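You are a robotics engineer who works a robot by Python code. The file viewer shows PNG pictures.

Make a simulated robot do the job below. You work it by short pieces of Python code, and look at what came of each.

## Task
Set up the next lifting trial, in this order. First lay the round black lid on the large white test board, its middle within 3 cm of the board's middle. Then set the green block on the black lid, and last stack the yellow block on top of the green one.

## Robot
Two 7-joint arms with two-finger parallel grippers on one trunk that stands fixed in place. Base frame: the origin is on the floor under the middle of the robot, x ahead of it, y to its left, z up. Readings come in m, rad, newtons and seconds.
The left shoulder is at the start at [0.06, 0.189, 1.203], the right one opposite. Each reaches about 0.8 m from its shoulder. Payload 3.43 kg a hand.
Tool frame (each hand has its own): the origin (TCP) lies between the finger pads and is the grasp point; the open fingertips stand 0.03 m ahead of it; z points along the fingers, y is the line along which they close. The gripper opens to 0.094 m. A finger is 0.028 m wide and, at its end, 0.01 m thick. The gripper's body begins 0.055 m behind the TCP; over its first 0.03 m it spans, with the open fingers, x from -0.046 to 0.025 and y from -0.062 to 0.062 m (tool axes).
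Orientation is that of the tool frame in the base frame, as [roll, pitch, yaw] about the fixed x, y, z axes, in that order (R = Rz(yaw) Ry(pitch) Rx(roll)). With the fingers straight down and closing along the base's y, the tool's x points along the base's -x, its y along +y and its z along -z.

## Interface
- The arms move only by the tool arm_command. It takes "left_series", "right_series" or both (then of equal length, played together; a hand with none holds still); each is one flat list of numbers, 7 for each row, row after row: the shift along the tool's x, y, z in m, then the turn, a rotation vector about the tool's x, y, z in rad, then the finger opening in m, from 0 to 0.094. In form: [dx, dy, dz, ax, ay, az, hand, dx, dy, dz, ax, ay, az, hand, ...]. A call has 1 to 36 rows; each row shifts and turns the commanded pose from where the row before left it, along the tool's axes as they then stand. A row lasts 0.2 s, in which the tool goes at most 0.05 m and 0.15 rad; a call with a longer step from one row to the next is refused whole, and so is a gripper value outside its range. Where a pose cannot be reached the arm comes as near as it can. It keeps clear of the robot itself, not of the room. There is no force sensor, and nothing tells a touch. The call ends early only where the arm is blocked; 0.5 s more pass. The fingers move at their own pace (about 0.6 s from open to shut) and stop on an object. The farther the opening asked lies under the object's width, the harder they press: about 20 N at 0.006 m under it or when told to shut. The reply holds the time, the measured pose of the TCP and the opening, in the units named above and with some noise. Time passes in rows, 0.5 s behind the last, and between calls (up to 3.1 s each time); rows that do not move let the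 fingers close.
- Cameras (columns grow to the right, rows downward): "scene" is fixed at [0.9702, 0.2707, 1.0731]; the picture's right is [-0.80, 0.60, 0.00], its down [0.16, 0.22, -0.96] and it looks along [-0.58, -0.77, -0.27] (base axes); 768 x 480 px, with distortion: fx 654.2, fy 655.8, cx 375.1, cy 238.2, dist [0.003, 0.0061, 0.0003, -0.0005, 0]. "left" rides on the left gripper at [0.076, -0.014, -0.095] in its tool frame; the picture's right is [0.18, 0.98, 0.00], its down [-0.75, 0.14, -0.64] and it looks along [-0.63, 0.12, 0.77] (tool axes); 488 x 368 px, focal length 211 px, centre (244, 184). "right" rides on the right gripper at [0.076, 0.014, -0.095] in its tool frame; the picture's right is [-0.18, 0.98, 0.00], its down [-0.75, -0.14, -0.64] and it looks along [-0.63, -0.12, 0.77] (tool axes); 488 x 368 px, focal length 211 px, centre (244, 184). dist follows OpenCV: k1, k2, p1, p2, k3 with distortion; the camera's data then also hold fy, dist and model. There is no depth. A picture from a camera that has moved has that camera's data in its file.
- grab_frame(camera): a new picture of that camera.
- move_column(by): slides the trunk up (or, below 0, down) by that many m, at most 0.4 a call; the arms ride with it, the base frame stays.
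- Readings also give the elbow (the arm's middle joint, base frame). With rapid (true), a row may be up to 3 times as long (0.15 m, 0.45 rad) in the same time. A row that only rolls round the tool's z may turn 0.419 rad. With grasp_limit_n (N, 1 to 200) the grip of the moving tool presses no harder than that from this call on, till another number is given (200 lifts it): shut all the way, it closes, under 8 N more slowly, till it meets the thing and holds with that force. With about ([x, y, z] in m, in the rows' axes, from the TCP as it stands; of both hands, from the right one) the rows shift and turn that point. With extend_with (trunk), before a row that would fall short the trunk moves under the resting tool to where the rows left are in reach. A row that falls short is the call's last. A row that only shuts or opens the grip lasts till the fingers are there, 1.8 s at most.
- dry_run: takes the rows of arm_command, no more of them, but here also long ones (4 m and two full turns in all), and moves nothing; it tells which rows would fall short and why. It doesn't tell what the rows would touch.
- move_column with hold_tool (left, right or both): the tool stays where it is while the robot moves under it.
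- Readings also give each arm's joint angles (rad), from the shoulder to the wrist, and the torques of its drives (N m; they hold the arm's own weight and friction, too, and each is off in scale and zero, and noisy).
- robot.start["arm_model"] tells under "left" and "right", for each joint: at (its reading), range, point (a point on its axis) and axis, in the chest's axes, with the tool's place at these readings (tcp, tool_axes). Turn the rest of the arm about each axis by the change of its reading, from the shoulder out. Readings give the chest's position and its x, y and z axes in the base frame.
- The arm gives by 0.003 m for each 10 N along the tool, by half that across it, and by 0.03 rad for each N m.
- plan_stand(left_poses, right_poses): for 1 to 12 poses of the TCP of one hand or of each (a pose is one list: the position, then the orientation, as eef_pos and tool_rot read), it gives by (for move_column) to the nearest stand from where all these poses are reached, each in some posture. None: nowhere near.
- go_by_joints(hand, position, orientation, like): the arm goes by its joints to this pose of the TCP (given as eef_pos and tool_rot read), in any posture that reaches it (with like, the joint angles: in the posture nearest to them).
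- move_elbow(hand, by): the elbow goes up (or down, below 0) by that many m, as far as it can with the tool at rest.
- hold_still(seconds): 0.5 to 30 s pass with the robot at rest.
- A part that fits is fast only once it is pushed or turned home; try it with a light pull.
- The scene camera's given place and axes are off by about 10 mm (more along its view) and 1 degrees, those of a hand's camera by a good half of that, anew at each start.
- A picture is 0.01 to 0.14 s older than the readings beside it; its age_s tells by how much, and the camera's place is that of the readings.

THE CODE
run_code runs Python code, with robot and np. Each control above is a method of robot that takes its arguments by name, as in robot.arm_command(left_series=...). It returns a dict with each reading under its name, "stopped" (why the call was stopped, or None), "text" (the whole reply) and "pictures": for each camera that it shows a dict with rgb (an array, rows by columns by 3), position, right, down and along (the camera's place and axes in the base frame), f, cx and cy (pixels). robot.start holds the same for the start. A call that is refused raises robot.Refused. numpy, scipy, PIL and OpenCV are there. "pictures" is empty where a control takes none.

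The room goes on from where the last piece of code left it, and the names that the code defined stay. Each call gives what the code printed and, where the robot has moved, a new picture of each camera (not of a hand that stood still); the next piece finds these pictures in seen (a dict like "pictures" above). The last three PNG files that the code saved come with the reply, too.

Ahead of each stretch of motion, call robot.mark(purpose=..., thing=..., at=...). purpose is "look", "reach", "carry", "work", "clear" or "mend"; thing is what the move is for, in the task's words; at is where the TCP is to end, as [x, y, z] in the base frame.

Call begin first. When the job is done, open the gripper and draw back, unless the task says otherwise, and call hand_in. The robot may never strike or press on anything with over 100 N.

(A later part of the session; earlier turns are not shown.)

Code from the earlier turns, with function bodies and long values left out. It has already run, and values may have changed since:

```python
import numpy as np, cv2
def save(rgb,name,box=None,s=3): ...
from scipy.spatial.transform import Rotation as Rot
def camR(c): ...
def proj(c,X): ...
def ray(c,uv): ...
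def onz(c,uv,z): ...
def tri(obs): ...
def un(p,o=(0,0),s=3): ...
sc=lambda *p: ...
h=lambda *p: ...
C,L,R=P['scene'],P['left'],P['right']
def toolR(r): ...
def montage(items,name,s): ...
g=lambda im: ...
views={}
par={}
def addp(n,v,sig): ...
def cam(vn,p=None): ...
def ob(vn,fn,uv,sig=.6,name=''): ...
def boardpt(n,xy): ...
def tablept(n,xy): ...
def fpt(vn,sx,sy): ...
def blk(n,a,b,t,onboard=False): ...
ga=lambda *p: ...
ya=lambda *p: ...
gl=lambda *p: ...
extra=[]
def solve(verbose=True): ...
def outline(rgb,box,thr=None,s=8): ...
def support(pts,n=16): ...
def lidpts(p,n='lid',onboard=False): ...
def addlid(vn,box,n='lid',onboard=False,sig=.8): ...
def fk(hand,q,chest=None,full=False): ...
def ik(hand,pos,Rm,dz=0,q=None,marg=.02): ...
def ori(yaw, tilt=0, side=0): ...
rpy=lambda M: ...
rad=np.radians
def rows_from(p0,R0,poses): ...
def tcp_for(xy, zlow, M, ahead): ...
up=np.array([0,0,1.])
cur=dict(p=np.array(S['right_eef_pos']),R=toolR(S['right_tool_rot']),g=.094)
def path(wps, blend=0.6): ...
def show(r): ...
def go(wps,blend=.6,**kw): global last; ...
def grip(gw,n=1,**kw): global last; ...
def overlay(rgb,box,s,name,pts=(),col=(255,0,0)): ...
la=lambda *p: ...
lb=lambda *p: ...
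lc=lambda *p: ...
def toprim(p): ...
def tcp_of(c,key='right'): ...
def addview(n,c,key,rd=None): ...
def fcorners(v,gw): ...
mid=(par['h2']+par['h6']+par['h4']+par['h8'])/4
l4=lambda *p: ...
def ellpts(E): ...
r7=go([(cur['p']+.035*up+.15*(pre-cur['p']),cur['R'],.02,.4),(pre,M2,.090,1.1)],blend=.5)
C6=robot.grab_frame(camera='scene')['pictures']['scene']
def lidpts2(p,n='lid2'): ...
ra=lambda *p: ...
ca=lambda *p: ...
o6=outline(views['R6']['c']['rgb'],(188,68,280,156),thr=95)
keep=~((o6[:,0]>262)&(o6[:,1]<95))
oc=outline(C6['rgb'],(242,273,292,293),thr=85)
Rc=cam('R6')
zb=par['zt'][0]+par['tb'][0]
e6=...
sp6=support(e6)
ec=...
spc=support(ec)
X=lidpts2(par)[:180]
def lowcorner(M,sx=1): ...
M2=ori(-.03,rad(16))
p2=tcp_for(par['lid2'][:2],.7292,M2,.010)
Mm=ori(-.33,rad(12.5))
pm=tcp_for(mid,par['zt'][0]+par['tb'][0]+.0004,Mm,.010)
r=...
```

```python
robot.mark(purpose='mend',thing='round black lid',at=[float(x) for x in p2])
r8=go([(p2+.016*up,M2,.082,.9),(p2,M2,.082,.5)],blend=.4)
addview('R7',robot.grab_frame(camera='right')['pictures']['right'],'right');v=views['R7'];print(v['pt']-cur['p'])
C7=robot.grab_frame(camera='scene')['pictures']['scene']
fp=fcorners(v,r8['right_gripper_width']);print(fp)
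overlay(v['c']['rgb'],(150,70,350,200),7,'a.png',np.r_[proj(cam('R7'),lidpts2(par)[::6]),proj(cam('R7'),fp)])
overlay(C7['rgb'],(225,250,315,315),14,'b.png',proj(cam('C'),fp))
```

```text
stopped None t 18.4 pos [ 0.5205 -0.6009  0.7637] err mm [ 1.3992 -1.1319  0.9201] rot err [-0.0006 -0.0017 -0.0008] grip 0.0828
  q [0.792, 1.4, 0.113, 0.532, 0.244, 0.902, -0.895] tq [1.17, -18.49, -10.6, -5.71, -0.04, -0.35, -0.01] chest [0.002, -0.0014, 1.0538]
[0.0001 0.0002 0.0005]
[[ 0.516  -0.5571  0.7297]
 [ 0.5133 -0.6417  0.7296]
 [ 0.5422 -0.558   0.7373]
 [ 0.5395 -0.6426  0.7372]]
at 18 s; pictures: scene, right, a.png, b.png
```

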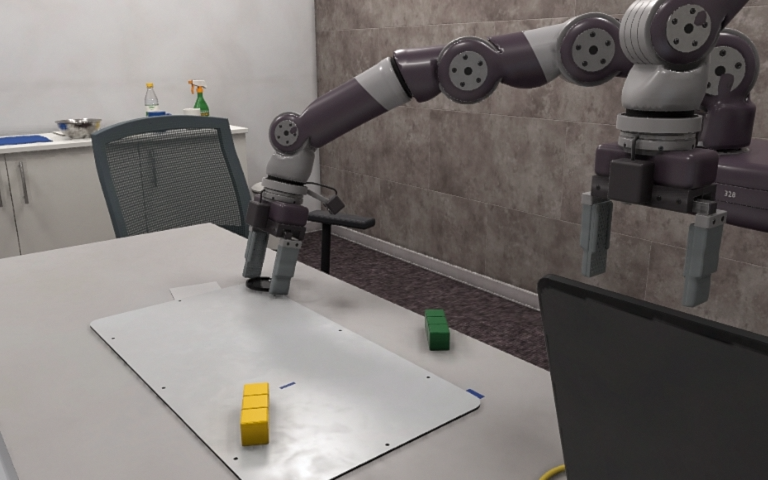

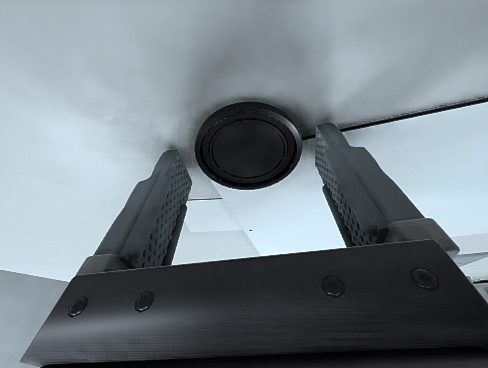

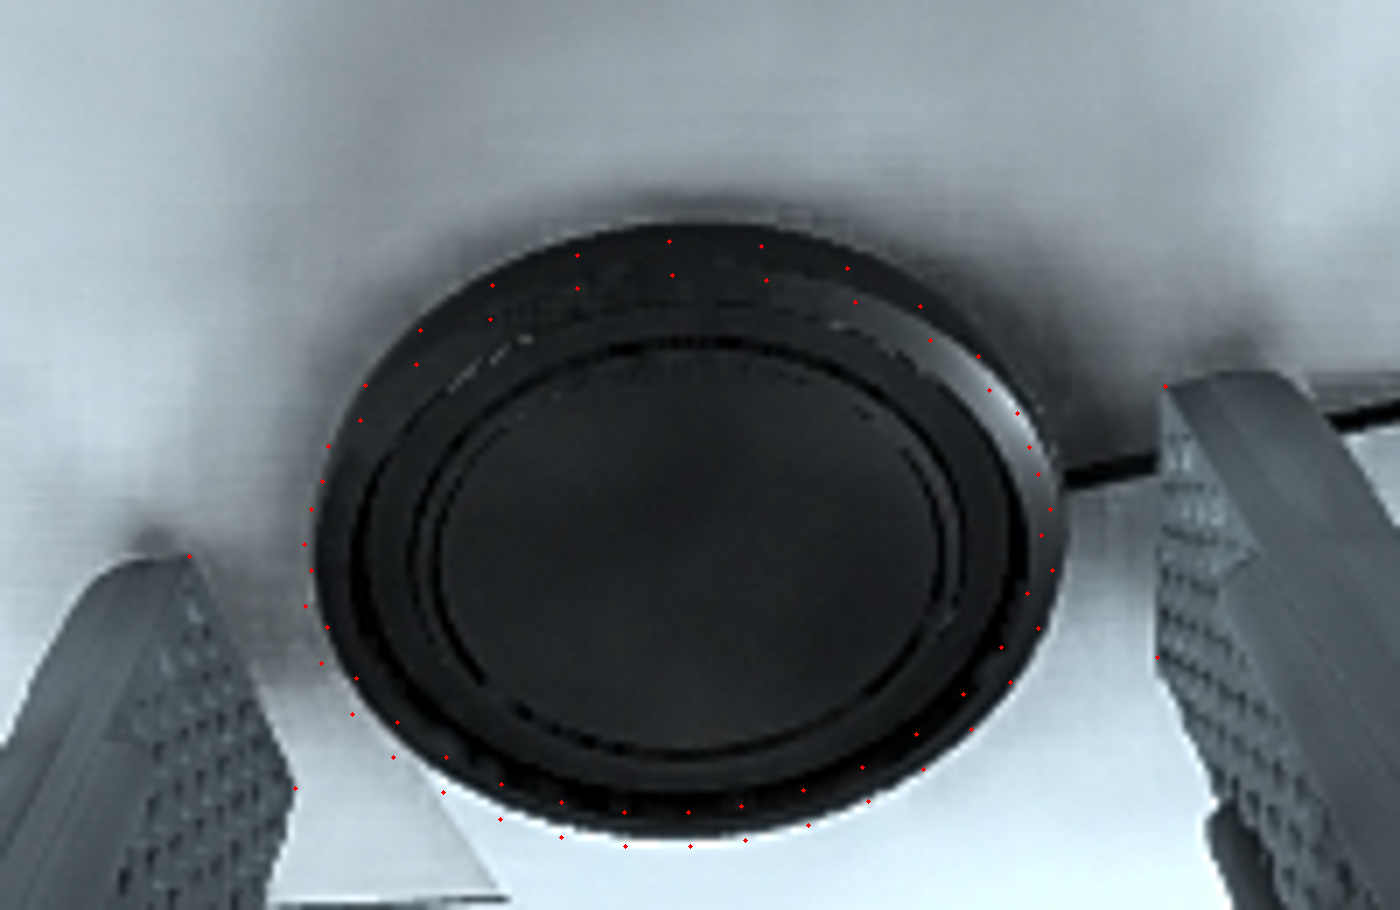

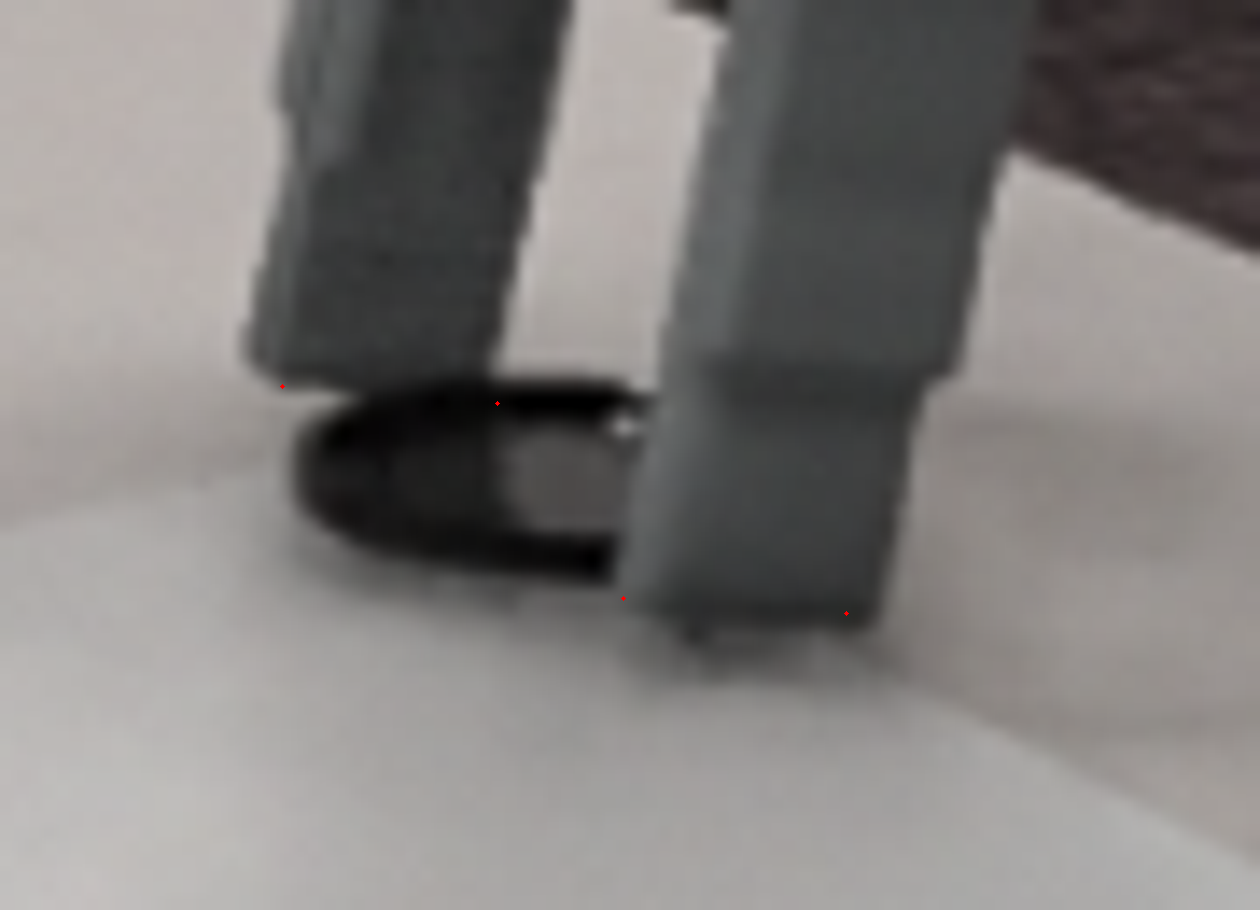

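```python
rb=lambda *p:un(p,(150,70),7)
sp7=support(ellpts([rb(*p) for p in [(700,222),(580,238),(470,290),(380,365),(325,465),(311,560),(330,650),(390,735),(480,797),(580,830),(680,840),(800,822),(920,770),(1010,680),(1060,590),(1069,520),(1045,420),(990,335),(900,267),(800,232)]]))
extra.append(lambda p,cs:(support(proj(cs['R7'],lidpts2(p)))-sp7)/.8)
ob('R7',boardpt('h8',0),(250,230),.8,'h8')
solve(False)
v=views['R7'];X=(lidpts2(par)-v['pt'])@v['Rt']
for s in(1,-1):
    i=np.argmax(s*X[:180,1]);print('rim bottom/top in tool frame',X[i],X[180+i],'tip z',par['fing'][2])
print(fcorners(v,.083))
```

```text
cost 72.13702607984729 269
scene [-0.0018 -0.0089  0.0072  0.0004 -0.0068 -0.0128] +- [0.0017 0.0007 0.0013 0.0007 0.0014 0.0013]
left [ 0.0025  0.008   0.0036 -0.0002  0.0064  0.002 ] +- [0.0006 0.0004 0.0012 0.0016 0.0021 0.0017]
right [-0.0034 -0.003   0.0096 -0.002  -0.0011  0.0038] +- [0.0004 0.0003 0.0011 0.0014 0.0014 0.0013]
zt [0.7296] +- [0.0011]
tb [0.0034] +- [0.0004]
fing [0.0138 0.0481 0.03  ] +- [0.0002 0.0002 0.0012]
green [ 0.4422 -0.3006  0.9232  0.0235  0.0734  0.0245] +- [0.0005 0.0005 0.0066 0.0005 0.0005 0.0005]
yellow [ 0.7192 -0.2568  1.0692  0.0242  0.0723  0.0242] +- [0.0008 0.0005 0.0063 0.0004 0.0008 0.0003]
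tape [ 0.5051 -0.1716] +- [0.001  0.0009]
corner [ 0.4198 -1.0417] +- [0.0018 0.0026]
lid [ 0.4658 -0.7004] +- [0.0003 0.0004]
lidsz [0.0324 0.0045] +- [0.0001 0.0004]
lid2 [ 0.5233 -0.5994  0.7339 -0.011  -0.124 ] +- [0.0003 0.0002 0.0011 0.0105 0.0095]
  res C p3 [ 1.8968 -0.4507]
  res R1 p3 [1.2799 2.5345]
rim bottom/top in tool frame [0.0044 0.0327 0.0295] [0.0037 0.0327 0.0251] tip z 0.029955937057007484
rim bottom/top in tool frame [ 0.0045 -0.0321  0.029 ] [ 0.0038 -0.0321  0.0246] tip z 0.029955937057007484
[[ 0.5156 -0.5568  0.7307]
 [ 0.5129 -0.642   0.7306]
 [ 0.542  -0.5577  0.7383]
 [ 0.5393 -0.6428  0.7382]]
at 18 s; pictures: none, as the robot has not moved
```

```python
cur['p']=views['R7']['pt'].copy()
r9=robot.arm_command(right_series=[0.0003,0,0.0005,0,0,0,.074, 0,0,0,0,0,0,0.0],grasp_limit_n=12)
cur['p']=cur['p']+cur['R']@np.array([.0003,0,.0005]);cur['g']=0.;show(r9)
addview('R8',robot.grab_frame(camera='right')['pictures']['right'],'right');v=views['R8'];print(v['pt'],v['pt']-cur['p'])
overlay(v['c']['rgb'],(150,70,350,200),7,'a.png',np.r_[proj(cam('R8'),lidpts2(par)[::6])])
```

```text
stopped None t 19.7 pos [ 0.5201 -0.6006  0.7633] err mm [ 1.0507 -1.0133  0.6113] rot err [ 0.0034 -0.0019 -0.0046] grip 0.0649
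  q [0.794, 1.408, 0.105, 0.525, 0.248, 0.911, -0.894] tq [0.91, -18.19, -9.3, -5.0, -0.34, -0.57, 0.06] chest [0.0018, -0.0011, 1.0538]
[ 0.5185 -0.6005  0.7637] [-0.0005 -0.001   0.001 ]
at 20 s; pictures: scene, right, a.png
```

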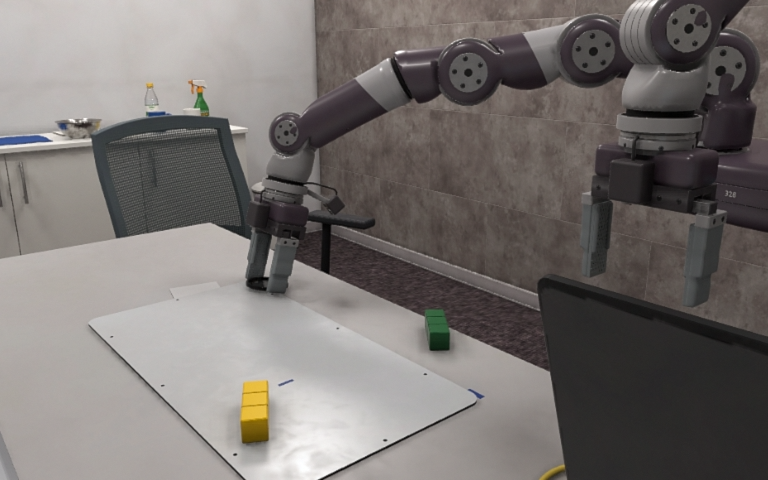

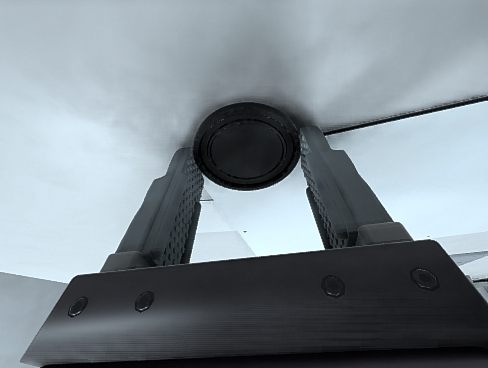

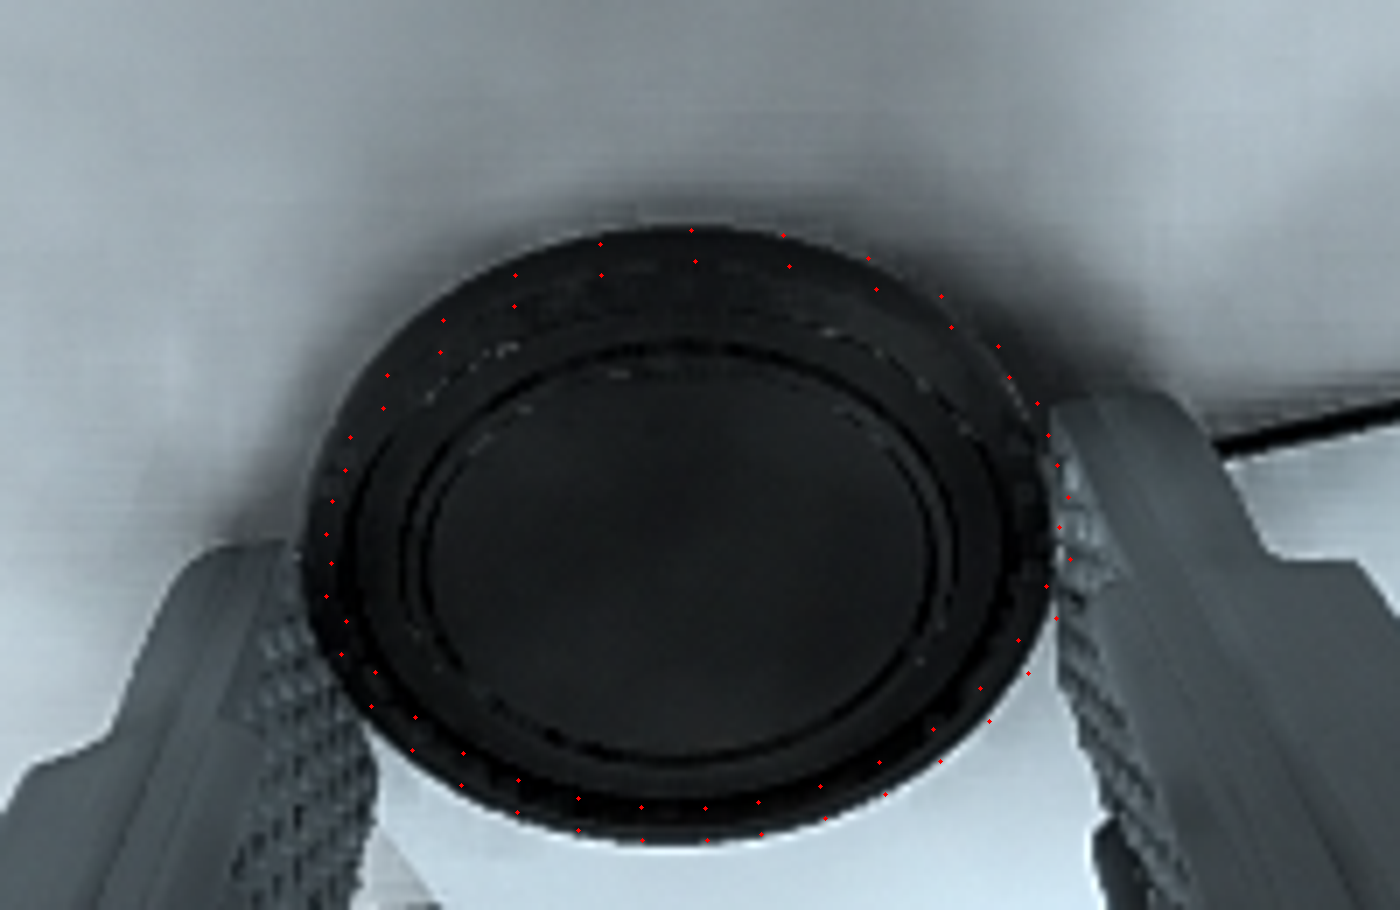

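```python
def scene_avg(n=4): return np.mean([robot.grab_frame(camera='scene')['pictures']['scene']['rgb'].astype(float) for _ in range(n)],0)
def holes(rgb,ref,w=7):
    out={};G=np.asarray(rgb,float).mean(2);Cc=cam('C');zb=par['zt'][0]+par['tb'][0]
    for k,xy in ref.items():
        u,v=np.round(proj(Cc,np.r_[xy,zb])[0]).astype(int)
        B=cv2.GaussianBlur(G,(0,0),.8)-cv2.medianBlur(G.astype(np.uint8),7)
        W=B[v-w:v+w+1,u-w:u+w+1];j,i=np.unravel_index(W.argmin(),W.shape);u+=i-w;v+=j-w
        W=np.clip(-B[v-2:v+3,u-3:u+4]-3,0,None);yy,xx=np.mgrid[v-2:v+3,u-3:u+4]
        uv=np.array([(W*xx).sum(),(W*yy).sum()])/W.sum();out[k]=onz(Cc,uv,zb)[:2]
    return out
ref={k:par[k] for k in('h2','h3','h4','h5','h6','h7')}
A0=holes(C['rgb'],ref,3);im=scene_avg();A1=holes(im,ref,5)
for k in ref:print(k,A0[k],A1[k],(A1[k]-A0[k])*1e3)
def rigid(A,B):
    A=np.array(A);B=np.array(B);a=A-A.mean(0);b=B-B.mean(0);th=np.arctan2((a[:,0]*b[:,1]-a[:,1]*b[:,0]).sum(),(a*b).sum())
    Q=np.array([[np.cos(th),-np.sin(th)],[np.sin(th),np.cos(th)]]);return th,(lambda x:Q@(np.array(x)-A.mean(0))+B.mean(0))
dth,Tb=rigid(list(A0.values()),list(A1.values()))
mid0=np.mean([par['h%d'%i] for i in range(1,9)],0);mid=Tb(mid0);print(dth,mid0,mid)
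```

```text
h2 [ 0.5289 -0.3904] [ 0.528  -0.3977] [-0.9087 -7.3154]
h3 [ 0.5241 -0.2251] [ 0.5218 -0.2325] [-2.2441 -7.435 ]
h4 [ 0.6404 -0.1516] [ 0.6376 -0.1583] [-2.7847 -6.7603]
h5 [ 0.7603 -0.2178] [ 0.758  -0.2237] [-2.3385 -5.955 ]
h6 [ 0.7648 -0.3833] [ 0.7639 -0.3887] [-0.8919 -5.3905]
h7 [ 0.7695 -0.5481] [ 0.7695 -0.554 ] [ 0.0497 -5.9123]
0.007198958927884509 [ 0.6468 -0.3873] [ 0.6458 -0.3938]
at 20 s; pictures: none, as the robot has not moved
```

```python
Mm=ori(-.30,rad(12));lid_t=np.array([.0045,0,.0293])
pm=np.r_[mid,0]-Mm@lid_t;pm[2]=.7352-lowcorner(Mm)[2];print(pm)
print(robot.dry_run(right_series=rows_from(cur['p'],cur['R'],[(cur['p']+.018*up,cur['R'],0),(pm+.014*up,Mm,0),(pm,Mm,0)]))['text'])
robot.mark(purpose='carry',thing='round black lid',at=[float(x) for x in pm])
r10=go([(cur['p']+.018*up,cur['R'],0,.6),(pm+.014*up,Mm,0,2.2),(pm,Mm,0,.7)],blend=.5)
addview('R9',robot.grab_frame(camera='right')['pictures']['right'],'right');v=views['R9'];print(v['pt'],v['pt']-cur['p'],fcorners(v,.065))
```

```text
[ 0.6442 -0.3933  0.7674]
every row is in reach
stopped None t 24.0 pos [ 0.6458 -0.3945  0.7659] err mm [ 1.5975 -1.1592 -1.4615] rot err [-0.0002 -0.0026  0.0005] grip 0.0649
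  q [0.34, 1.408, 0.082, 0.539, 0.01, 0.895, -0.049] tq [0.75, -20.52, -10.91, -5.93, -0.05, -0.39, -0.02] chest [0.0032, -0.0014, 1.054]
[ 0.6455 -0.3946  0.7658] [ 0.0013 -0.0012 -0.0016] [[ 0.6485 -0.3603  0.7336]
 [ 0.6288 -0.4245  0.7335]
 [ 0.6742 -0.3682  0.7394]
 [ 0.6545 -0.4324  0.7393]]
at 24 s; pictures: scene, right
```

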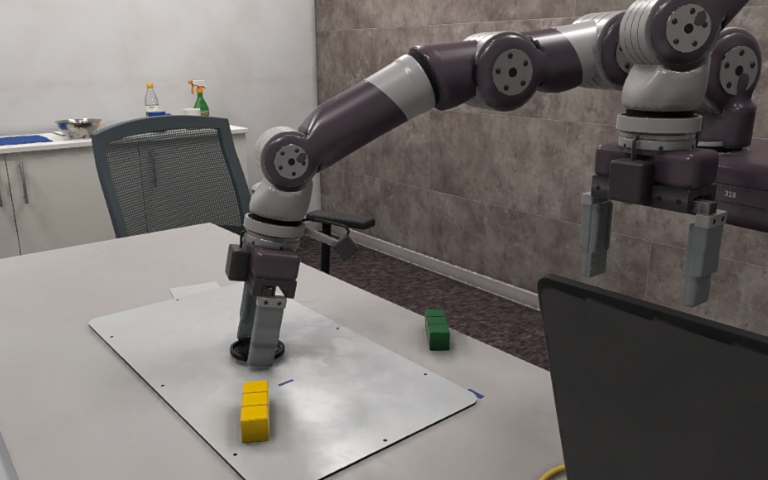

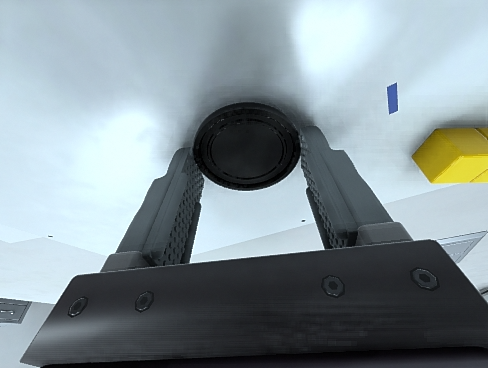

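```python
_path=path
def path(wps,blend=.6):
    ps=_path(wps,blend);T=np.cumsum([w[3] for w in wps]);T=T/T[-1]*(len(ps)*.2-blend)
    return [(p,M,float(wps[min(np.searchsorted(T,(i+1)*.2-blend/2),len(wps)-1)][2])) for i,(p,M,_) in enumerate(ps)]
cur['p']=views['R9']['pt'].copy()
robot.mark(purpose='clear',thing='round black lid',at=[float(x) for x in cur['p']+.04*up])
go([(cur['p']+.0008*up,cur['R'],.082,.4)],blend=.2)
go([(cur['p']+.03*up,cur['R'],.082,.4)],blend=.2) if False else None
Mg=ori(par['green'][2]-np.pi/2,rad(15));pg=tcp_for(par['green'][:2],par['zt'][0]+.005,Mg,.012);pre=pg-.055*Mg[:,2]
robot.mark(purpose='reach',thing='green block',at=[float(x) for x in pg])
r11=go([(cur['p']+.04*up-.005*np.array([1,0,0]),cur['R'],.082,.5),(pre,Mg,.094,1.4)],blend=.5)
addview('R10',robot.grab_frame(camera='right')['pictures']['right'],'right');v=views['R10'];print(v['pt'],v['pt']-cur['p'])
def corners(n,onb=False): return np.array([blk(n,a,b,t,onb)(par) for a in(1,-1) for b in(1,-1) for t in(0,1)])
overlay(v['c']['rgb'],(160,50,340,170),8,'a.png',proj(cam('R10'),corners('green')))
C10=scene_avg();overlay(C10,(215,320,305,380),14,'b.png')
```

```text
stopped None t 25.0 pos [ 0.6453 -0.3941  0.7659] err mm [-0.1668  0.4592 -0.6626] rot err [ 0.0023 -0.0013  0.0009] grip 0.0819
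  q [0.34, 1.405, 0.086, 0.543, 0.012, 0.894, -0.049] tq [0.54, -19.46, -11.28, -6.23, -0.12, -0.27, 0.03] chest [0.0032, -0.0014, 1.0541]
stopped None t 27.9 pos [ 0.4261 -0.2877  0.8205] err mm [0.3611 0.3975 0.2613] rot err [-0.0016 -0.0078  0.0039] grip 0.0938
  q [0.202, 0.161, 0.946, 1.607, -0.557, 0.211, 0.974] tq [0.67, -10.4, -9.02, -3.68, -0.14, -0.17, -0.03] chest [0.0021, -0.0002, 1.0533]
[ 0.424  -0.2864  0.82  ] [-0.0018  0.0017 -0.0003]
at 28 s; pictures: scene, right, a.png, b.png
```

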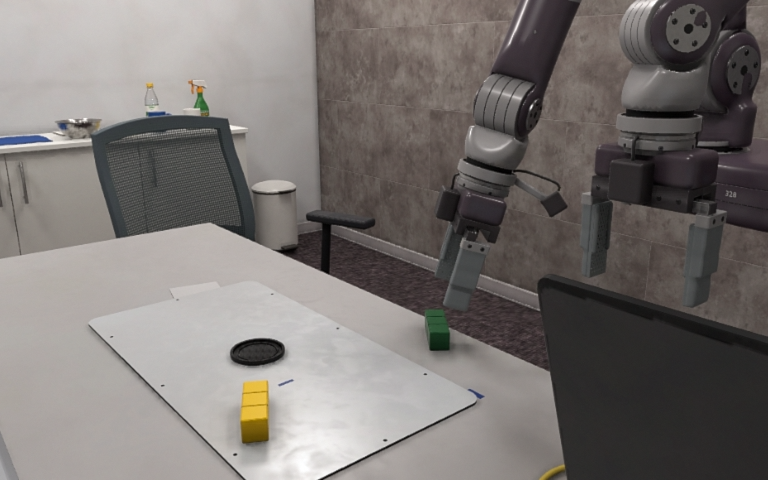

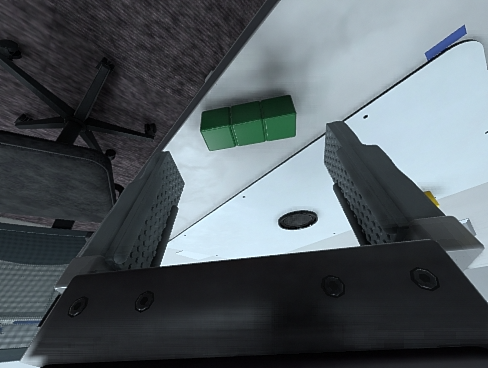

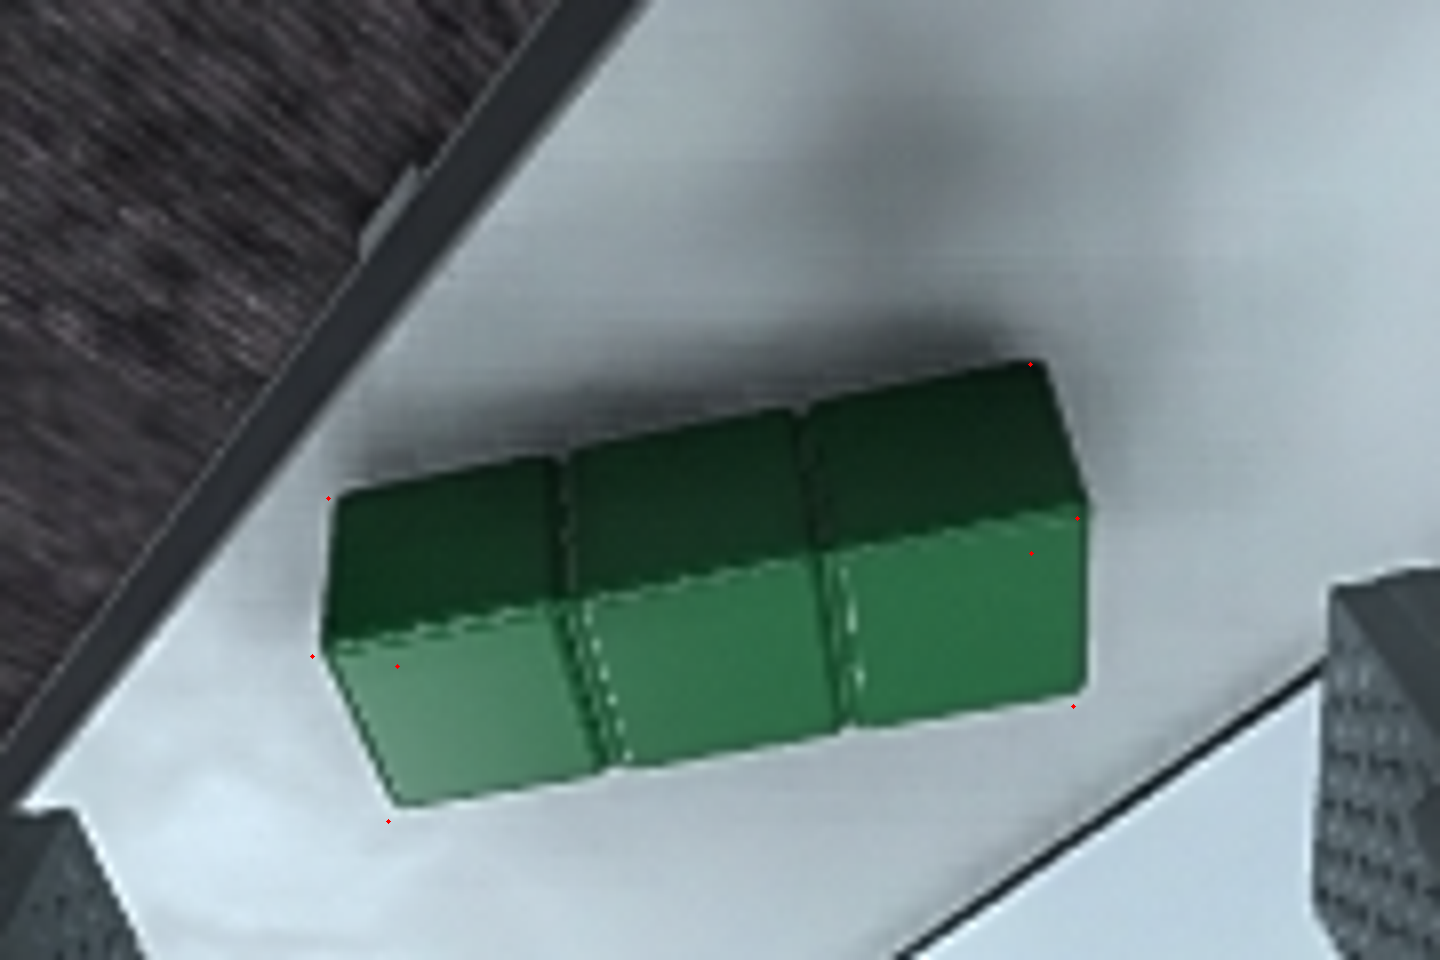

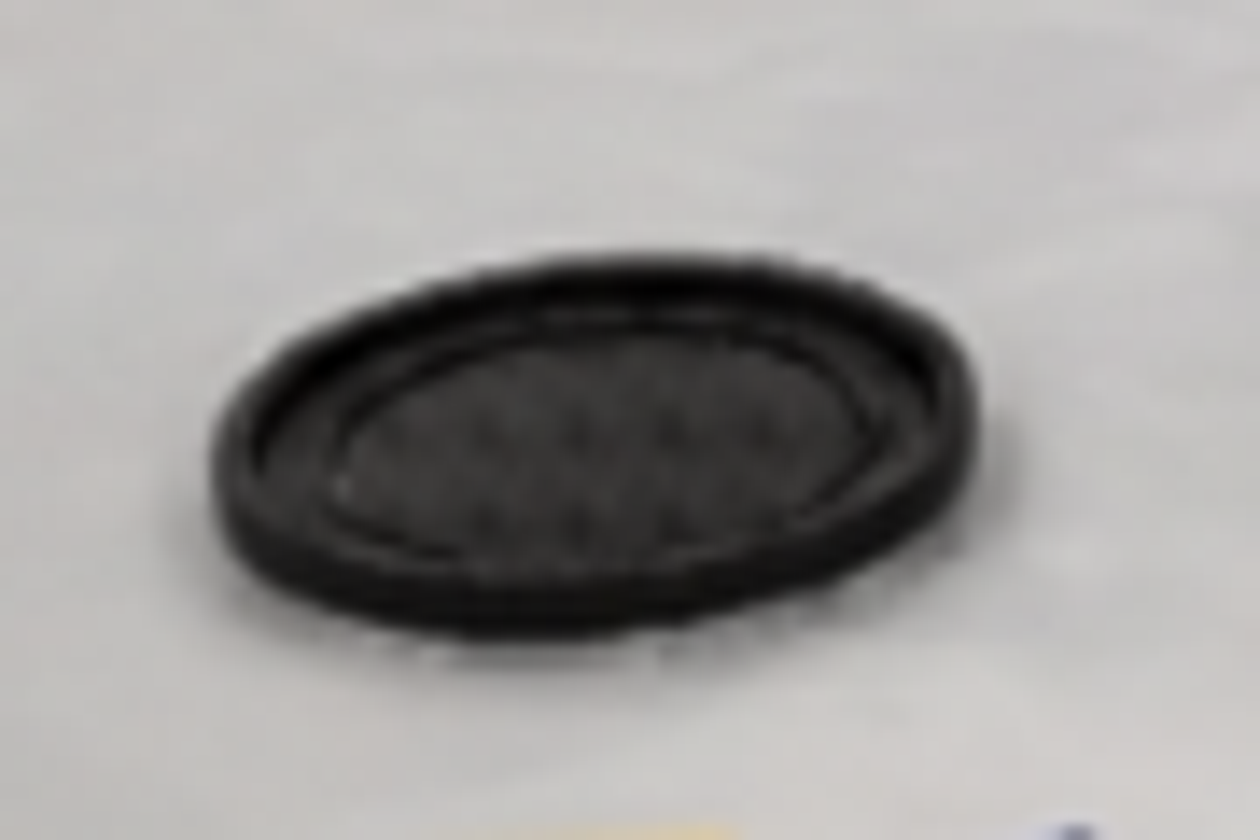

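```python
rc=lambda *p:un(p,(160,50),8);cb=lambda *p:un(p,(215,320),14)
for a,b,t,uv in [(-1,1,0,rc(335,492)),(1,1,0,rc(1043,356)),(-1,1,1,rc(319,648)),(1,1,1,rc(1092,503)),(-1,-1,1,rc(396,811)),(1,-1,1,rc(1086,691))]: ob('R10',blk('green',a,b,t),uv,.7,'g10')
addp('lid3',[.647,-.394,.734,0,0],np.array([.02,.02,.002,.003,.003]))
sp10=support(ellpts([cb(*p) for p in [(210,475),(240,395),(330,325),(470,272),(650,248),(800,262),(920,305),(972,365),(980,430),(950,510),(850,570),(700,620),(530,642),(380,625),(270,580),(222,530)]]))
extra.append(lambda p,cs:(support(proj(cs['C'],lidpts2(p,'lid3')))-sp10)/.6)
o10=outline(views['R10']['c']['rgb'],(272,205,325,235),thr=110);sp10r=support(o10)
extra.append(lambda p,cs:(support(proj(cs['R10'],lidpts2(p,'lid3')))-sp10r)/1.)
solve(False)
A2=holes(C10,{k:Tb(v) for k,v in ref.items()},3);A0=holes(C['rgb'],ref,3)
dth,Tb=rigid(list(A0.values()),list(A2.values()));mid=Tb(np.mean([par['h%d'%i] for i in range(1,9)],0));print('board',dth,mid,'lid off mm',(par['lid3'][:2]-mid)*1e3)
cur['p'],cur['R']=views['R10']['pt'].copy(),views['R10']['Rt'].copy()
Mg=ori(par['green'][2]-np.pi/2,rad(15));pg=tcp_for(par['green'][:2],par['zt'][0]+.004,Mg,.012);print(pg)
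robot.mark(purpose='reach',thing='green block',at=[float(x) for x in pg])
go([(pg-.028*Mg[:,2],Mg,.094,.35),(pg,Mg,.094,.45)],blend=.4)
r12=grip(0.0,grasp_limit_n=15)
addview('R11',robot.grab_frame(camera='right')['pictures']['right'],'right');v=views['R11'];print(v['pt'],v['pt']-cur['p'])
overlay(v['c']['rgb'],(150,70,350,220),7,'a.png',proj(cam('R11'),corners('green')))
```

```text
cost 80.0749452871136 313
scene [-0.0005 -0.0083  0.0072  0.0003 -0.0069 -0.0135] +- [0.0016 0.0006 0.0012 0.0007 0.0014 0.0012]
left [ 0.0022  0.0081  0.0045 -0.001   0.0049  0.0028] +- [0.0005 0.0004 0.0011 0.0015 0.0017 0.0016]
right [-0.0036 -0.0031  0.0102 -0.0021 -0.0018  0.0042] +- [0.0004 0.0003 0.0009 0.0013 0.0013 0.0012]
zt [0.7293] +- [0.0009]
tb [0.0032] +- [0.0003]
fing [0.0137 0.0479 0.0301] +- [0.0002 0.0002 0.001 ]
green [ 0.4427 -0.2998  0.9242  0.0235  0.0734  0.0243] +- [0.0003 0.0003 0.0049 0.0004 0.0003 0.0004]
yellow [ 0.7199 -0.2569  1.0698  0.0242  0.0726  0.0242] +- [0.0007 0.0005 0.0062 0.0004 0.0008 0.0003]
tape [ 0.5057 -0.1711] +- [0.001  0.0008]
corner [ 0.4199 -1.0417] +- [0.0018 0.0026]
lid [ 0.4659 -0.7008] +- [0.0003 0.0004]
lidsz [0.0323 0.0045] +- [0.0001 0.0003]
lid2 [ 0.5236 -0.5996  0.7337 -0.0112 -0.1231] +- [0.0003 0.0002 0.0009 0.0104 0.0094]
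lid3 [ 0.6465 -0.3939  0.7341 -0.      0.0005] +- [0.0005 0.0007 0.001  0.0029 0.0029]
  res C p3 [ 1.82   -0.4691]
  res R1 p3 [1.2378 2.4336]
board 0.007220460163195068 [ 0.6464 -0.3939] lid off mm [ 0.1191 -0.0246]
[ 0.4374 -0.2958  0.7659]
stopped None t 29.3 pos [ 0.439  -0.2974  0.766 ] err mm [ 1.5885 -1.5834  0.0746] rot err [-0.0052  0.0037 -0.0067] grip 0.0938
  q [0.218, 0.3, 1.075, 1.379, -0.665, 0.188, 1.079] tq [0.55, -12.2, -8.79, -3.97, -0.24, -0.27, 0.05] chest [0.0022, -0.0002, 1.0534]
stopped None t 30.4 pos [ 0.4402 -0.2971  0.7659] err mm [ 2.7885 -1.2834 -0.0254] rot err [-0.0023  0.0091 -0.0089] grip 0.0744
  q [0.22, 0.311, 1.059, 1.388, -0.653, 0.188, 1.065] tq [0.44, -11.42, -8.59, -3.48, -0.11, -0.16, 0.0] chest [0.0022, -0.0002, 1.0534]
[ 0.4376 -0.2968  0.7655] [ 0.0002 -0.001  -0.0005]
at 30 s; pictures: scene, right, a.png
```

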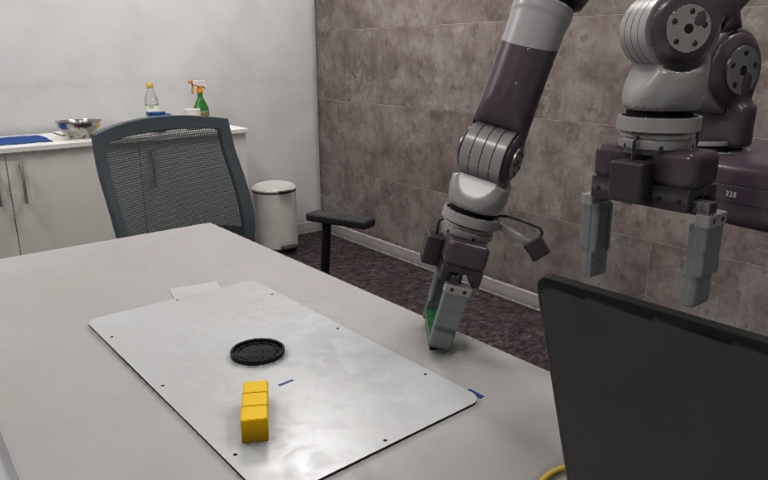

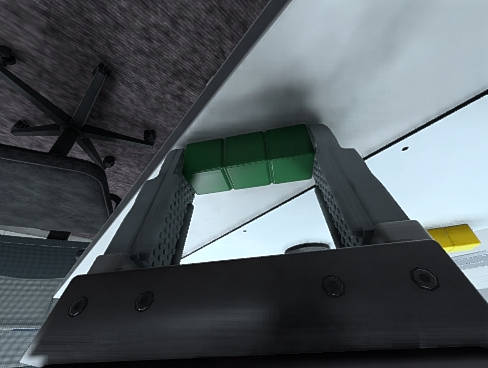

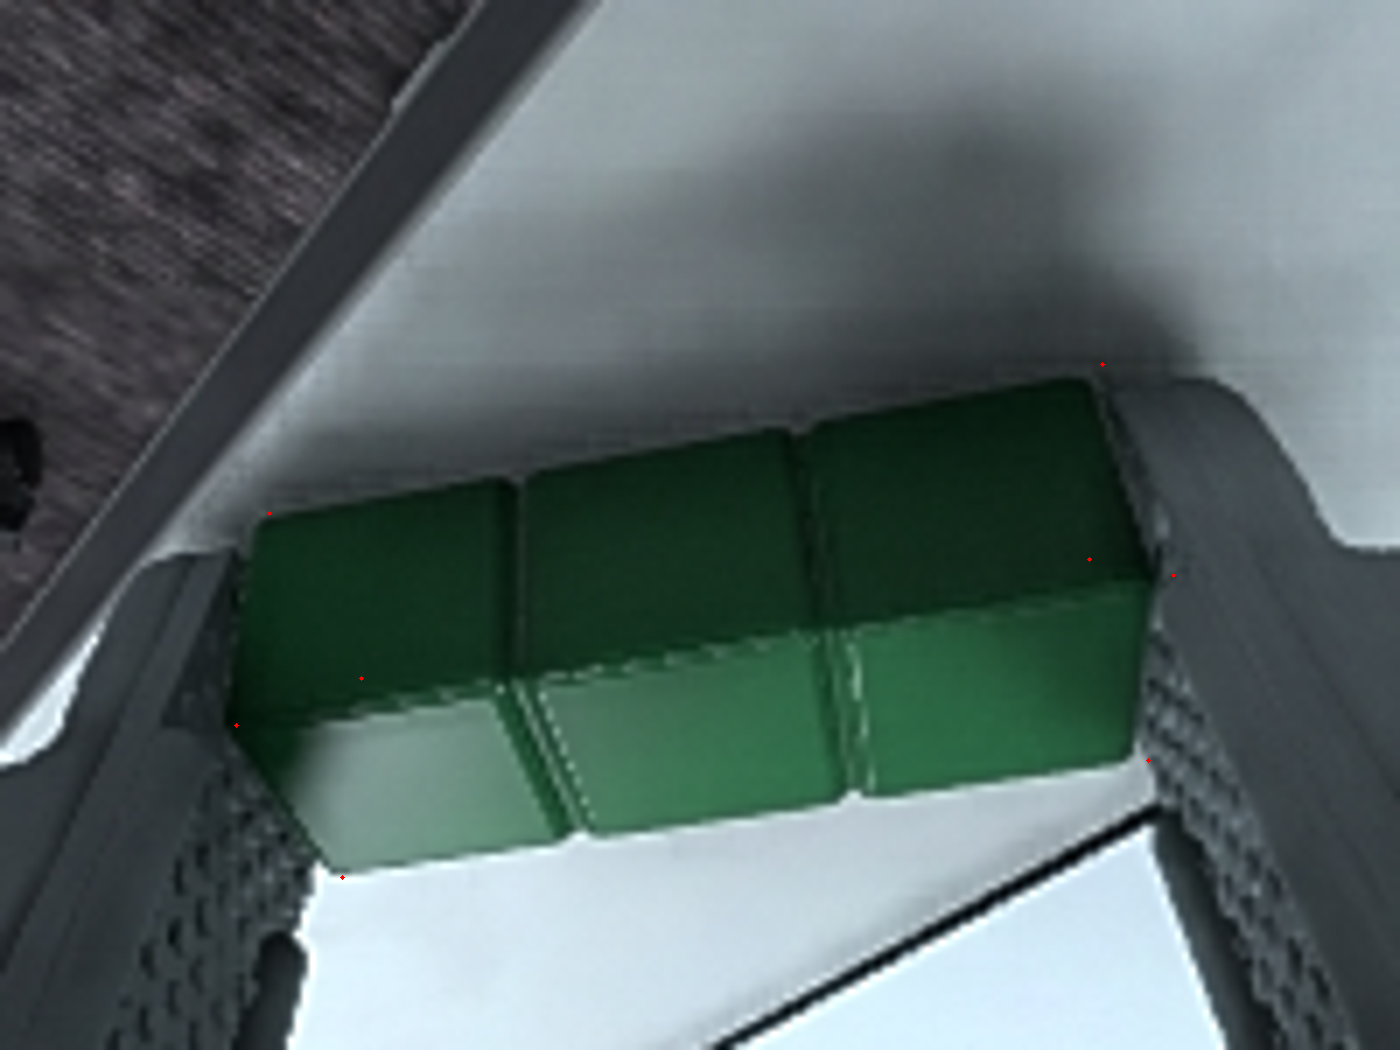

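```python
v=views['R11'];gt=v['Rt'].T@(np.r_[par['green'][:2],par['zt']]-v['pt']);gt[1]=0;print(gt)
yawY=par['yellow'][2]+dth-np.pi/2
Mg2=ori(yawY,rad(15));rim=par['lid3'][2]+par['lidsz'][1]
pg2=np.r_[par['lid3'][:2],rim+.0003]-Mg2@gt;print(pg2,rim)
cur['p']=v['pt'].copy()
wp=[(cur['p']+.032*up,cur['R'],0,.5),(pg2+.025*up,Mg2,0,1.6),(pg2+.005*up,Mg2,0,.4),(pg2,Mg2,0,.3)]
print(robot.dry_run(right_series=rows_from(cur['p'],cur['R'],path(wp,.5)))['text'])
robot.mark(purpose='carry',thing='green block',at=[float(x) for x in pg2])
r13=go(wp,blend=.5)
addview('R12',robot.grab_frame(camera='right')['pictures']['right'],'right');v=views['R12'];print(v['pt'],v['pt']-cur['p'],v['pt']+v['Rt']@gt)
overlay(v['c']['rgb'],(150,70,350,220),7,'a.png',proj(cam('R12'),lidpts2(par,'lid3')[::6]))
overlay(scene_avg(),(205,295,315,380),11,'b.png')
```

```text
[0.0035 0.     0.0364]
[ 0.6412 -0.3911  0.775 ] 0.7386214080306929
every row is in reach
stopped None t 34.0 pos [ 0.6419 -0.3947  0.7754] err mm [ 0.7321 -3.6455  0.4041] rot err [-0.0062  0.002  -0.0065] grip 0.0744
  q [0.319, 1.271, 0.183, 0.66, -0.079, 0.77, 0.23] tq [-0.42, -17.65, -9.2, -4.49, -0.06, -0.09, 0.03] chest [0.0026, -0.0003, 1.0534]
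[ 0.6406 -0.3932  0.7755] [-0.0006 -0.0022  0.0005] [ 0.6459 -0.3963  0.7395]
at 34 s; pictures: scene, right, a.png, b.png
```

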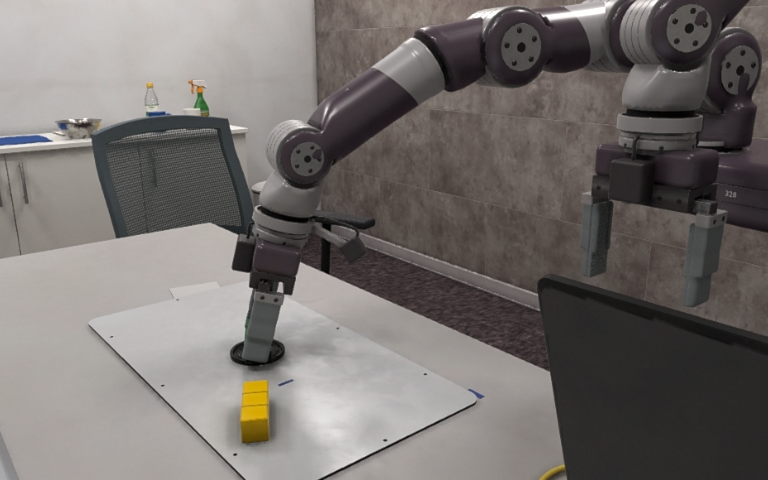

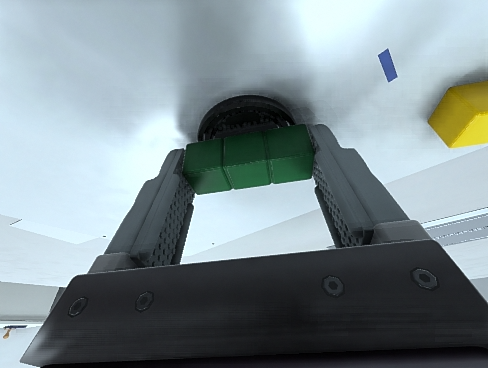

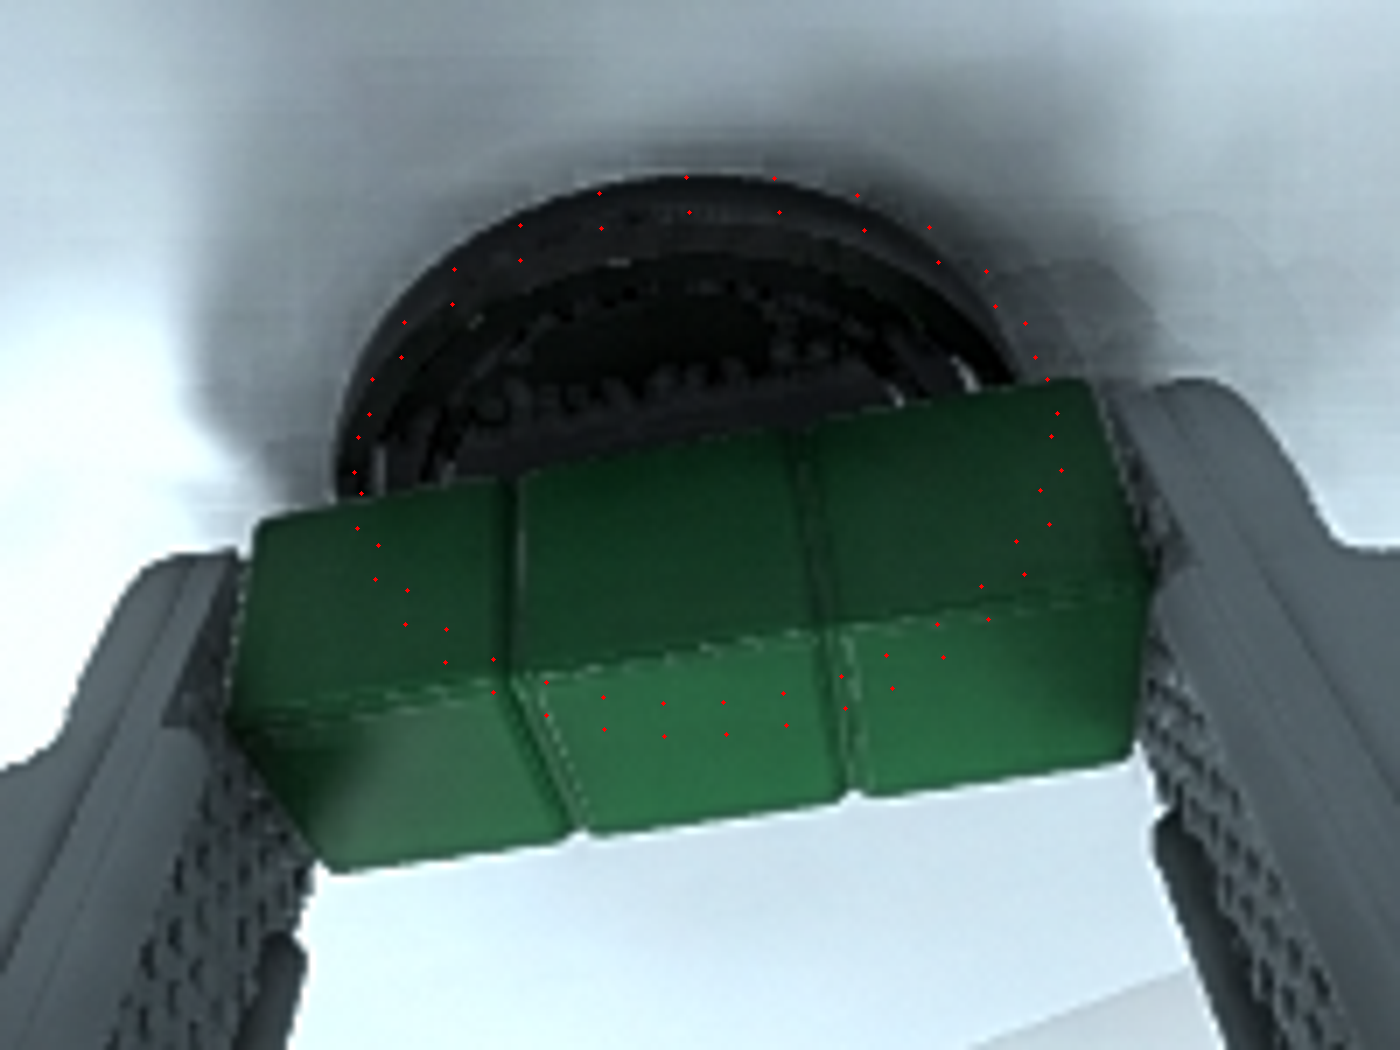

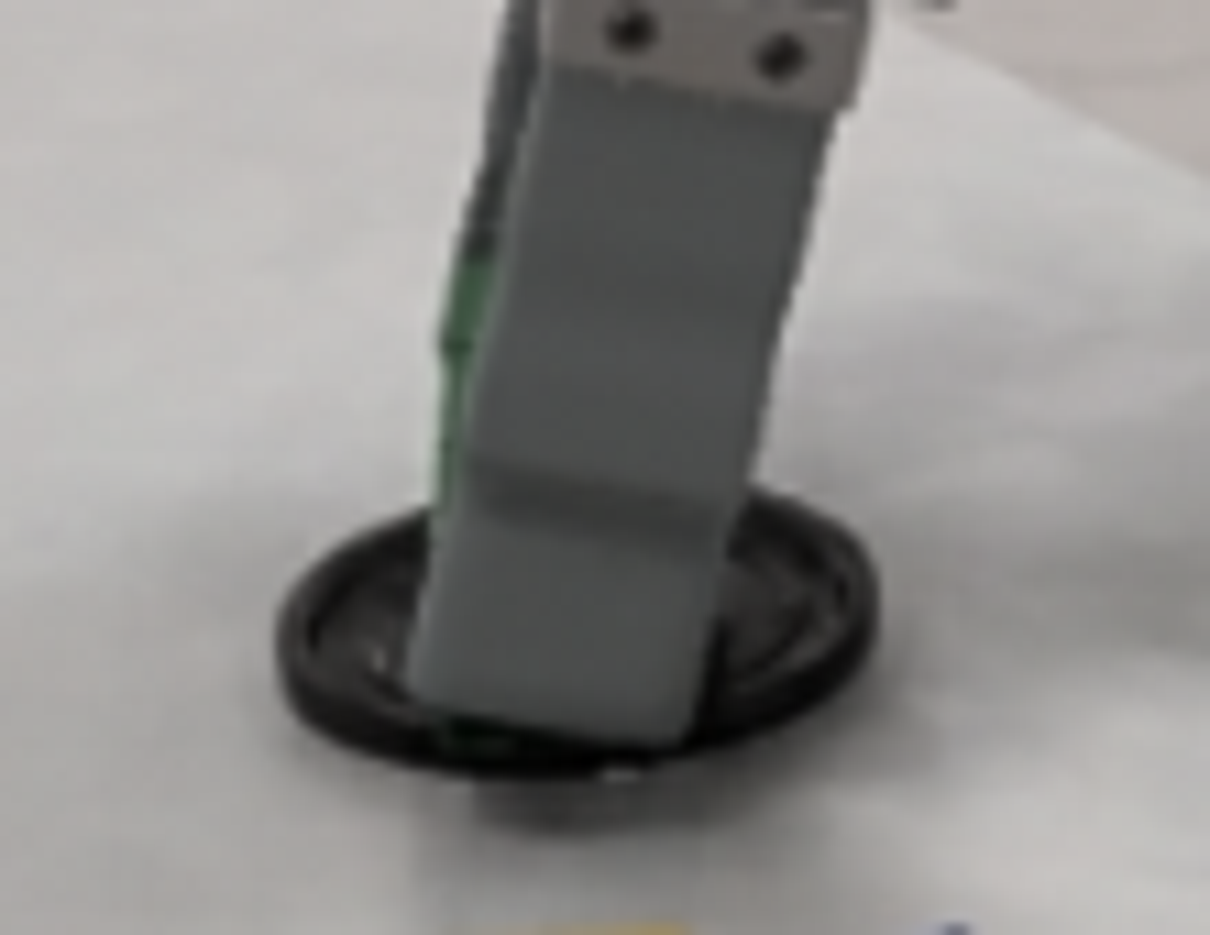

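```python
robot.mark(purpose='clear',thing='green block',at=[float(x) for x in cur['p']+.045*up])
grip(.094)
yxy=Tb(par['yellow'][:2]);zb=par['zt'][0]+par['tb'][0]
My=ori(yawY,rad(27));py=tcp_for(yxy,zb+.004,My,.007);pre=py-.055*My[:,2];print(yxy,py)
robot.mark(purpose='reach',thing='yellow block',at=[float(x) for x in py])
r14=go([(cur['p']-.046*cur['R'][:,2],cur['R'],.094,.6),(pre,My,.094,1.0)],blend=.4)
addview('R13',robot.grab_frame(camera='right')['pictures']['right'],'right');v=views['R13'];print(v['pt'],v['pt']-cur['p'])
addp('yel2',[*yxy,par['yellow'][2]+dth,*par['yellow'][3:]],np.array([.003,.003,.02,.0005,.001,.0005]))
overlay(v['c']['rgb'],(160,50,340,170),8,'a.png',proj(cam('R13'),corners('yel2',True)))
C13=scene_avg();overlay(C13,(205,295,315,380),11,'b.png')
```

```text
stopped None t 34.6 pos [ 0.642  -0.3931  0.7748] err mm [ 0.8321 -2.0455 -0.1959] rot err [-0.0052  0.0037 -0.0065] grip 0.0938
  q [0.319, 1.267, 0.187, 0.665, -0.079, 0.764, 0.23] tq [0.5, -19.71, -10.76, -5.75, -0.14, -0.39, 0.01] chest [0.0015, -0.0005, 1.0549]
[ 0.7179 -0.2629] [ 0.7105 -0.2589  0.7696]
stopped None t 37.0 pos [ 0.6906 -0.2487  0.817 ] err mm [ 2.1182 -1.6018 -1.5863] rot err [-0.0062  0.0104 -0.004 ] grip 0.0938
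  q [0.024, 1.094, 0.3, 0.756, -0.384, 0.609, 0.745] tq [0.79, -19.26, -11.21, -6.06, -0.24, -0.53, -0.03] chest [0.0031, -0.0006, 1.0539]
[ 0.6899 -0.2485  0.8173] [ 0.0014 -0.0014 -0.0013]
at 37 s; pictures: scene, right, a.png, b.png
```

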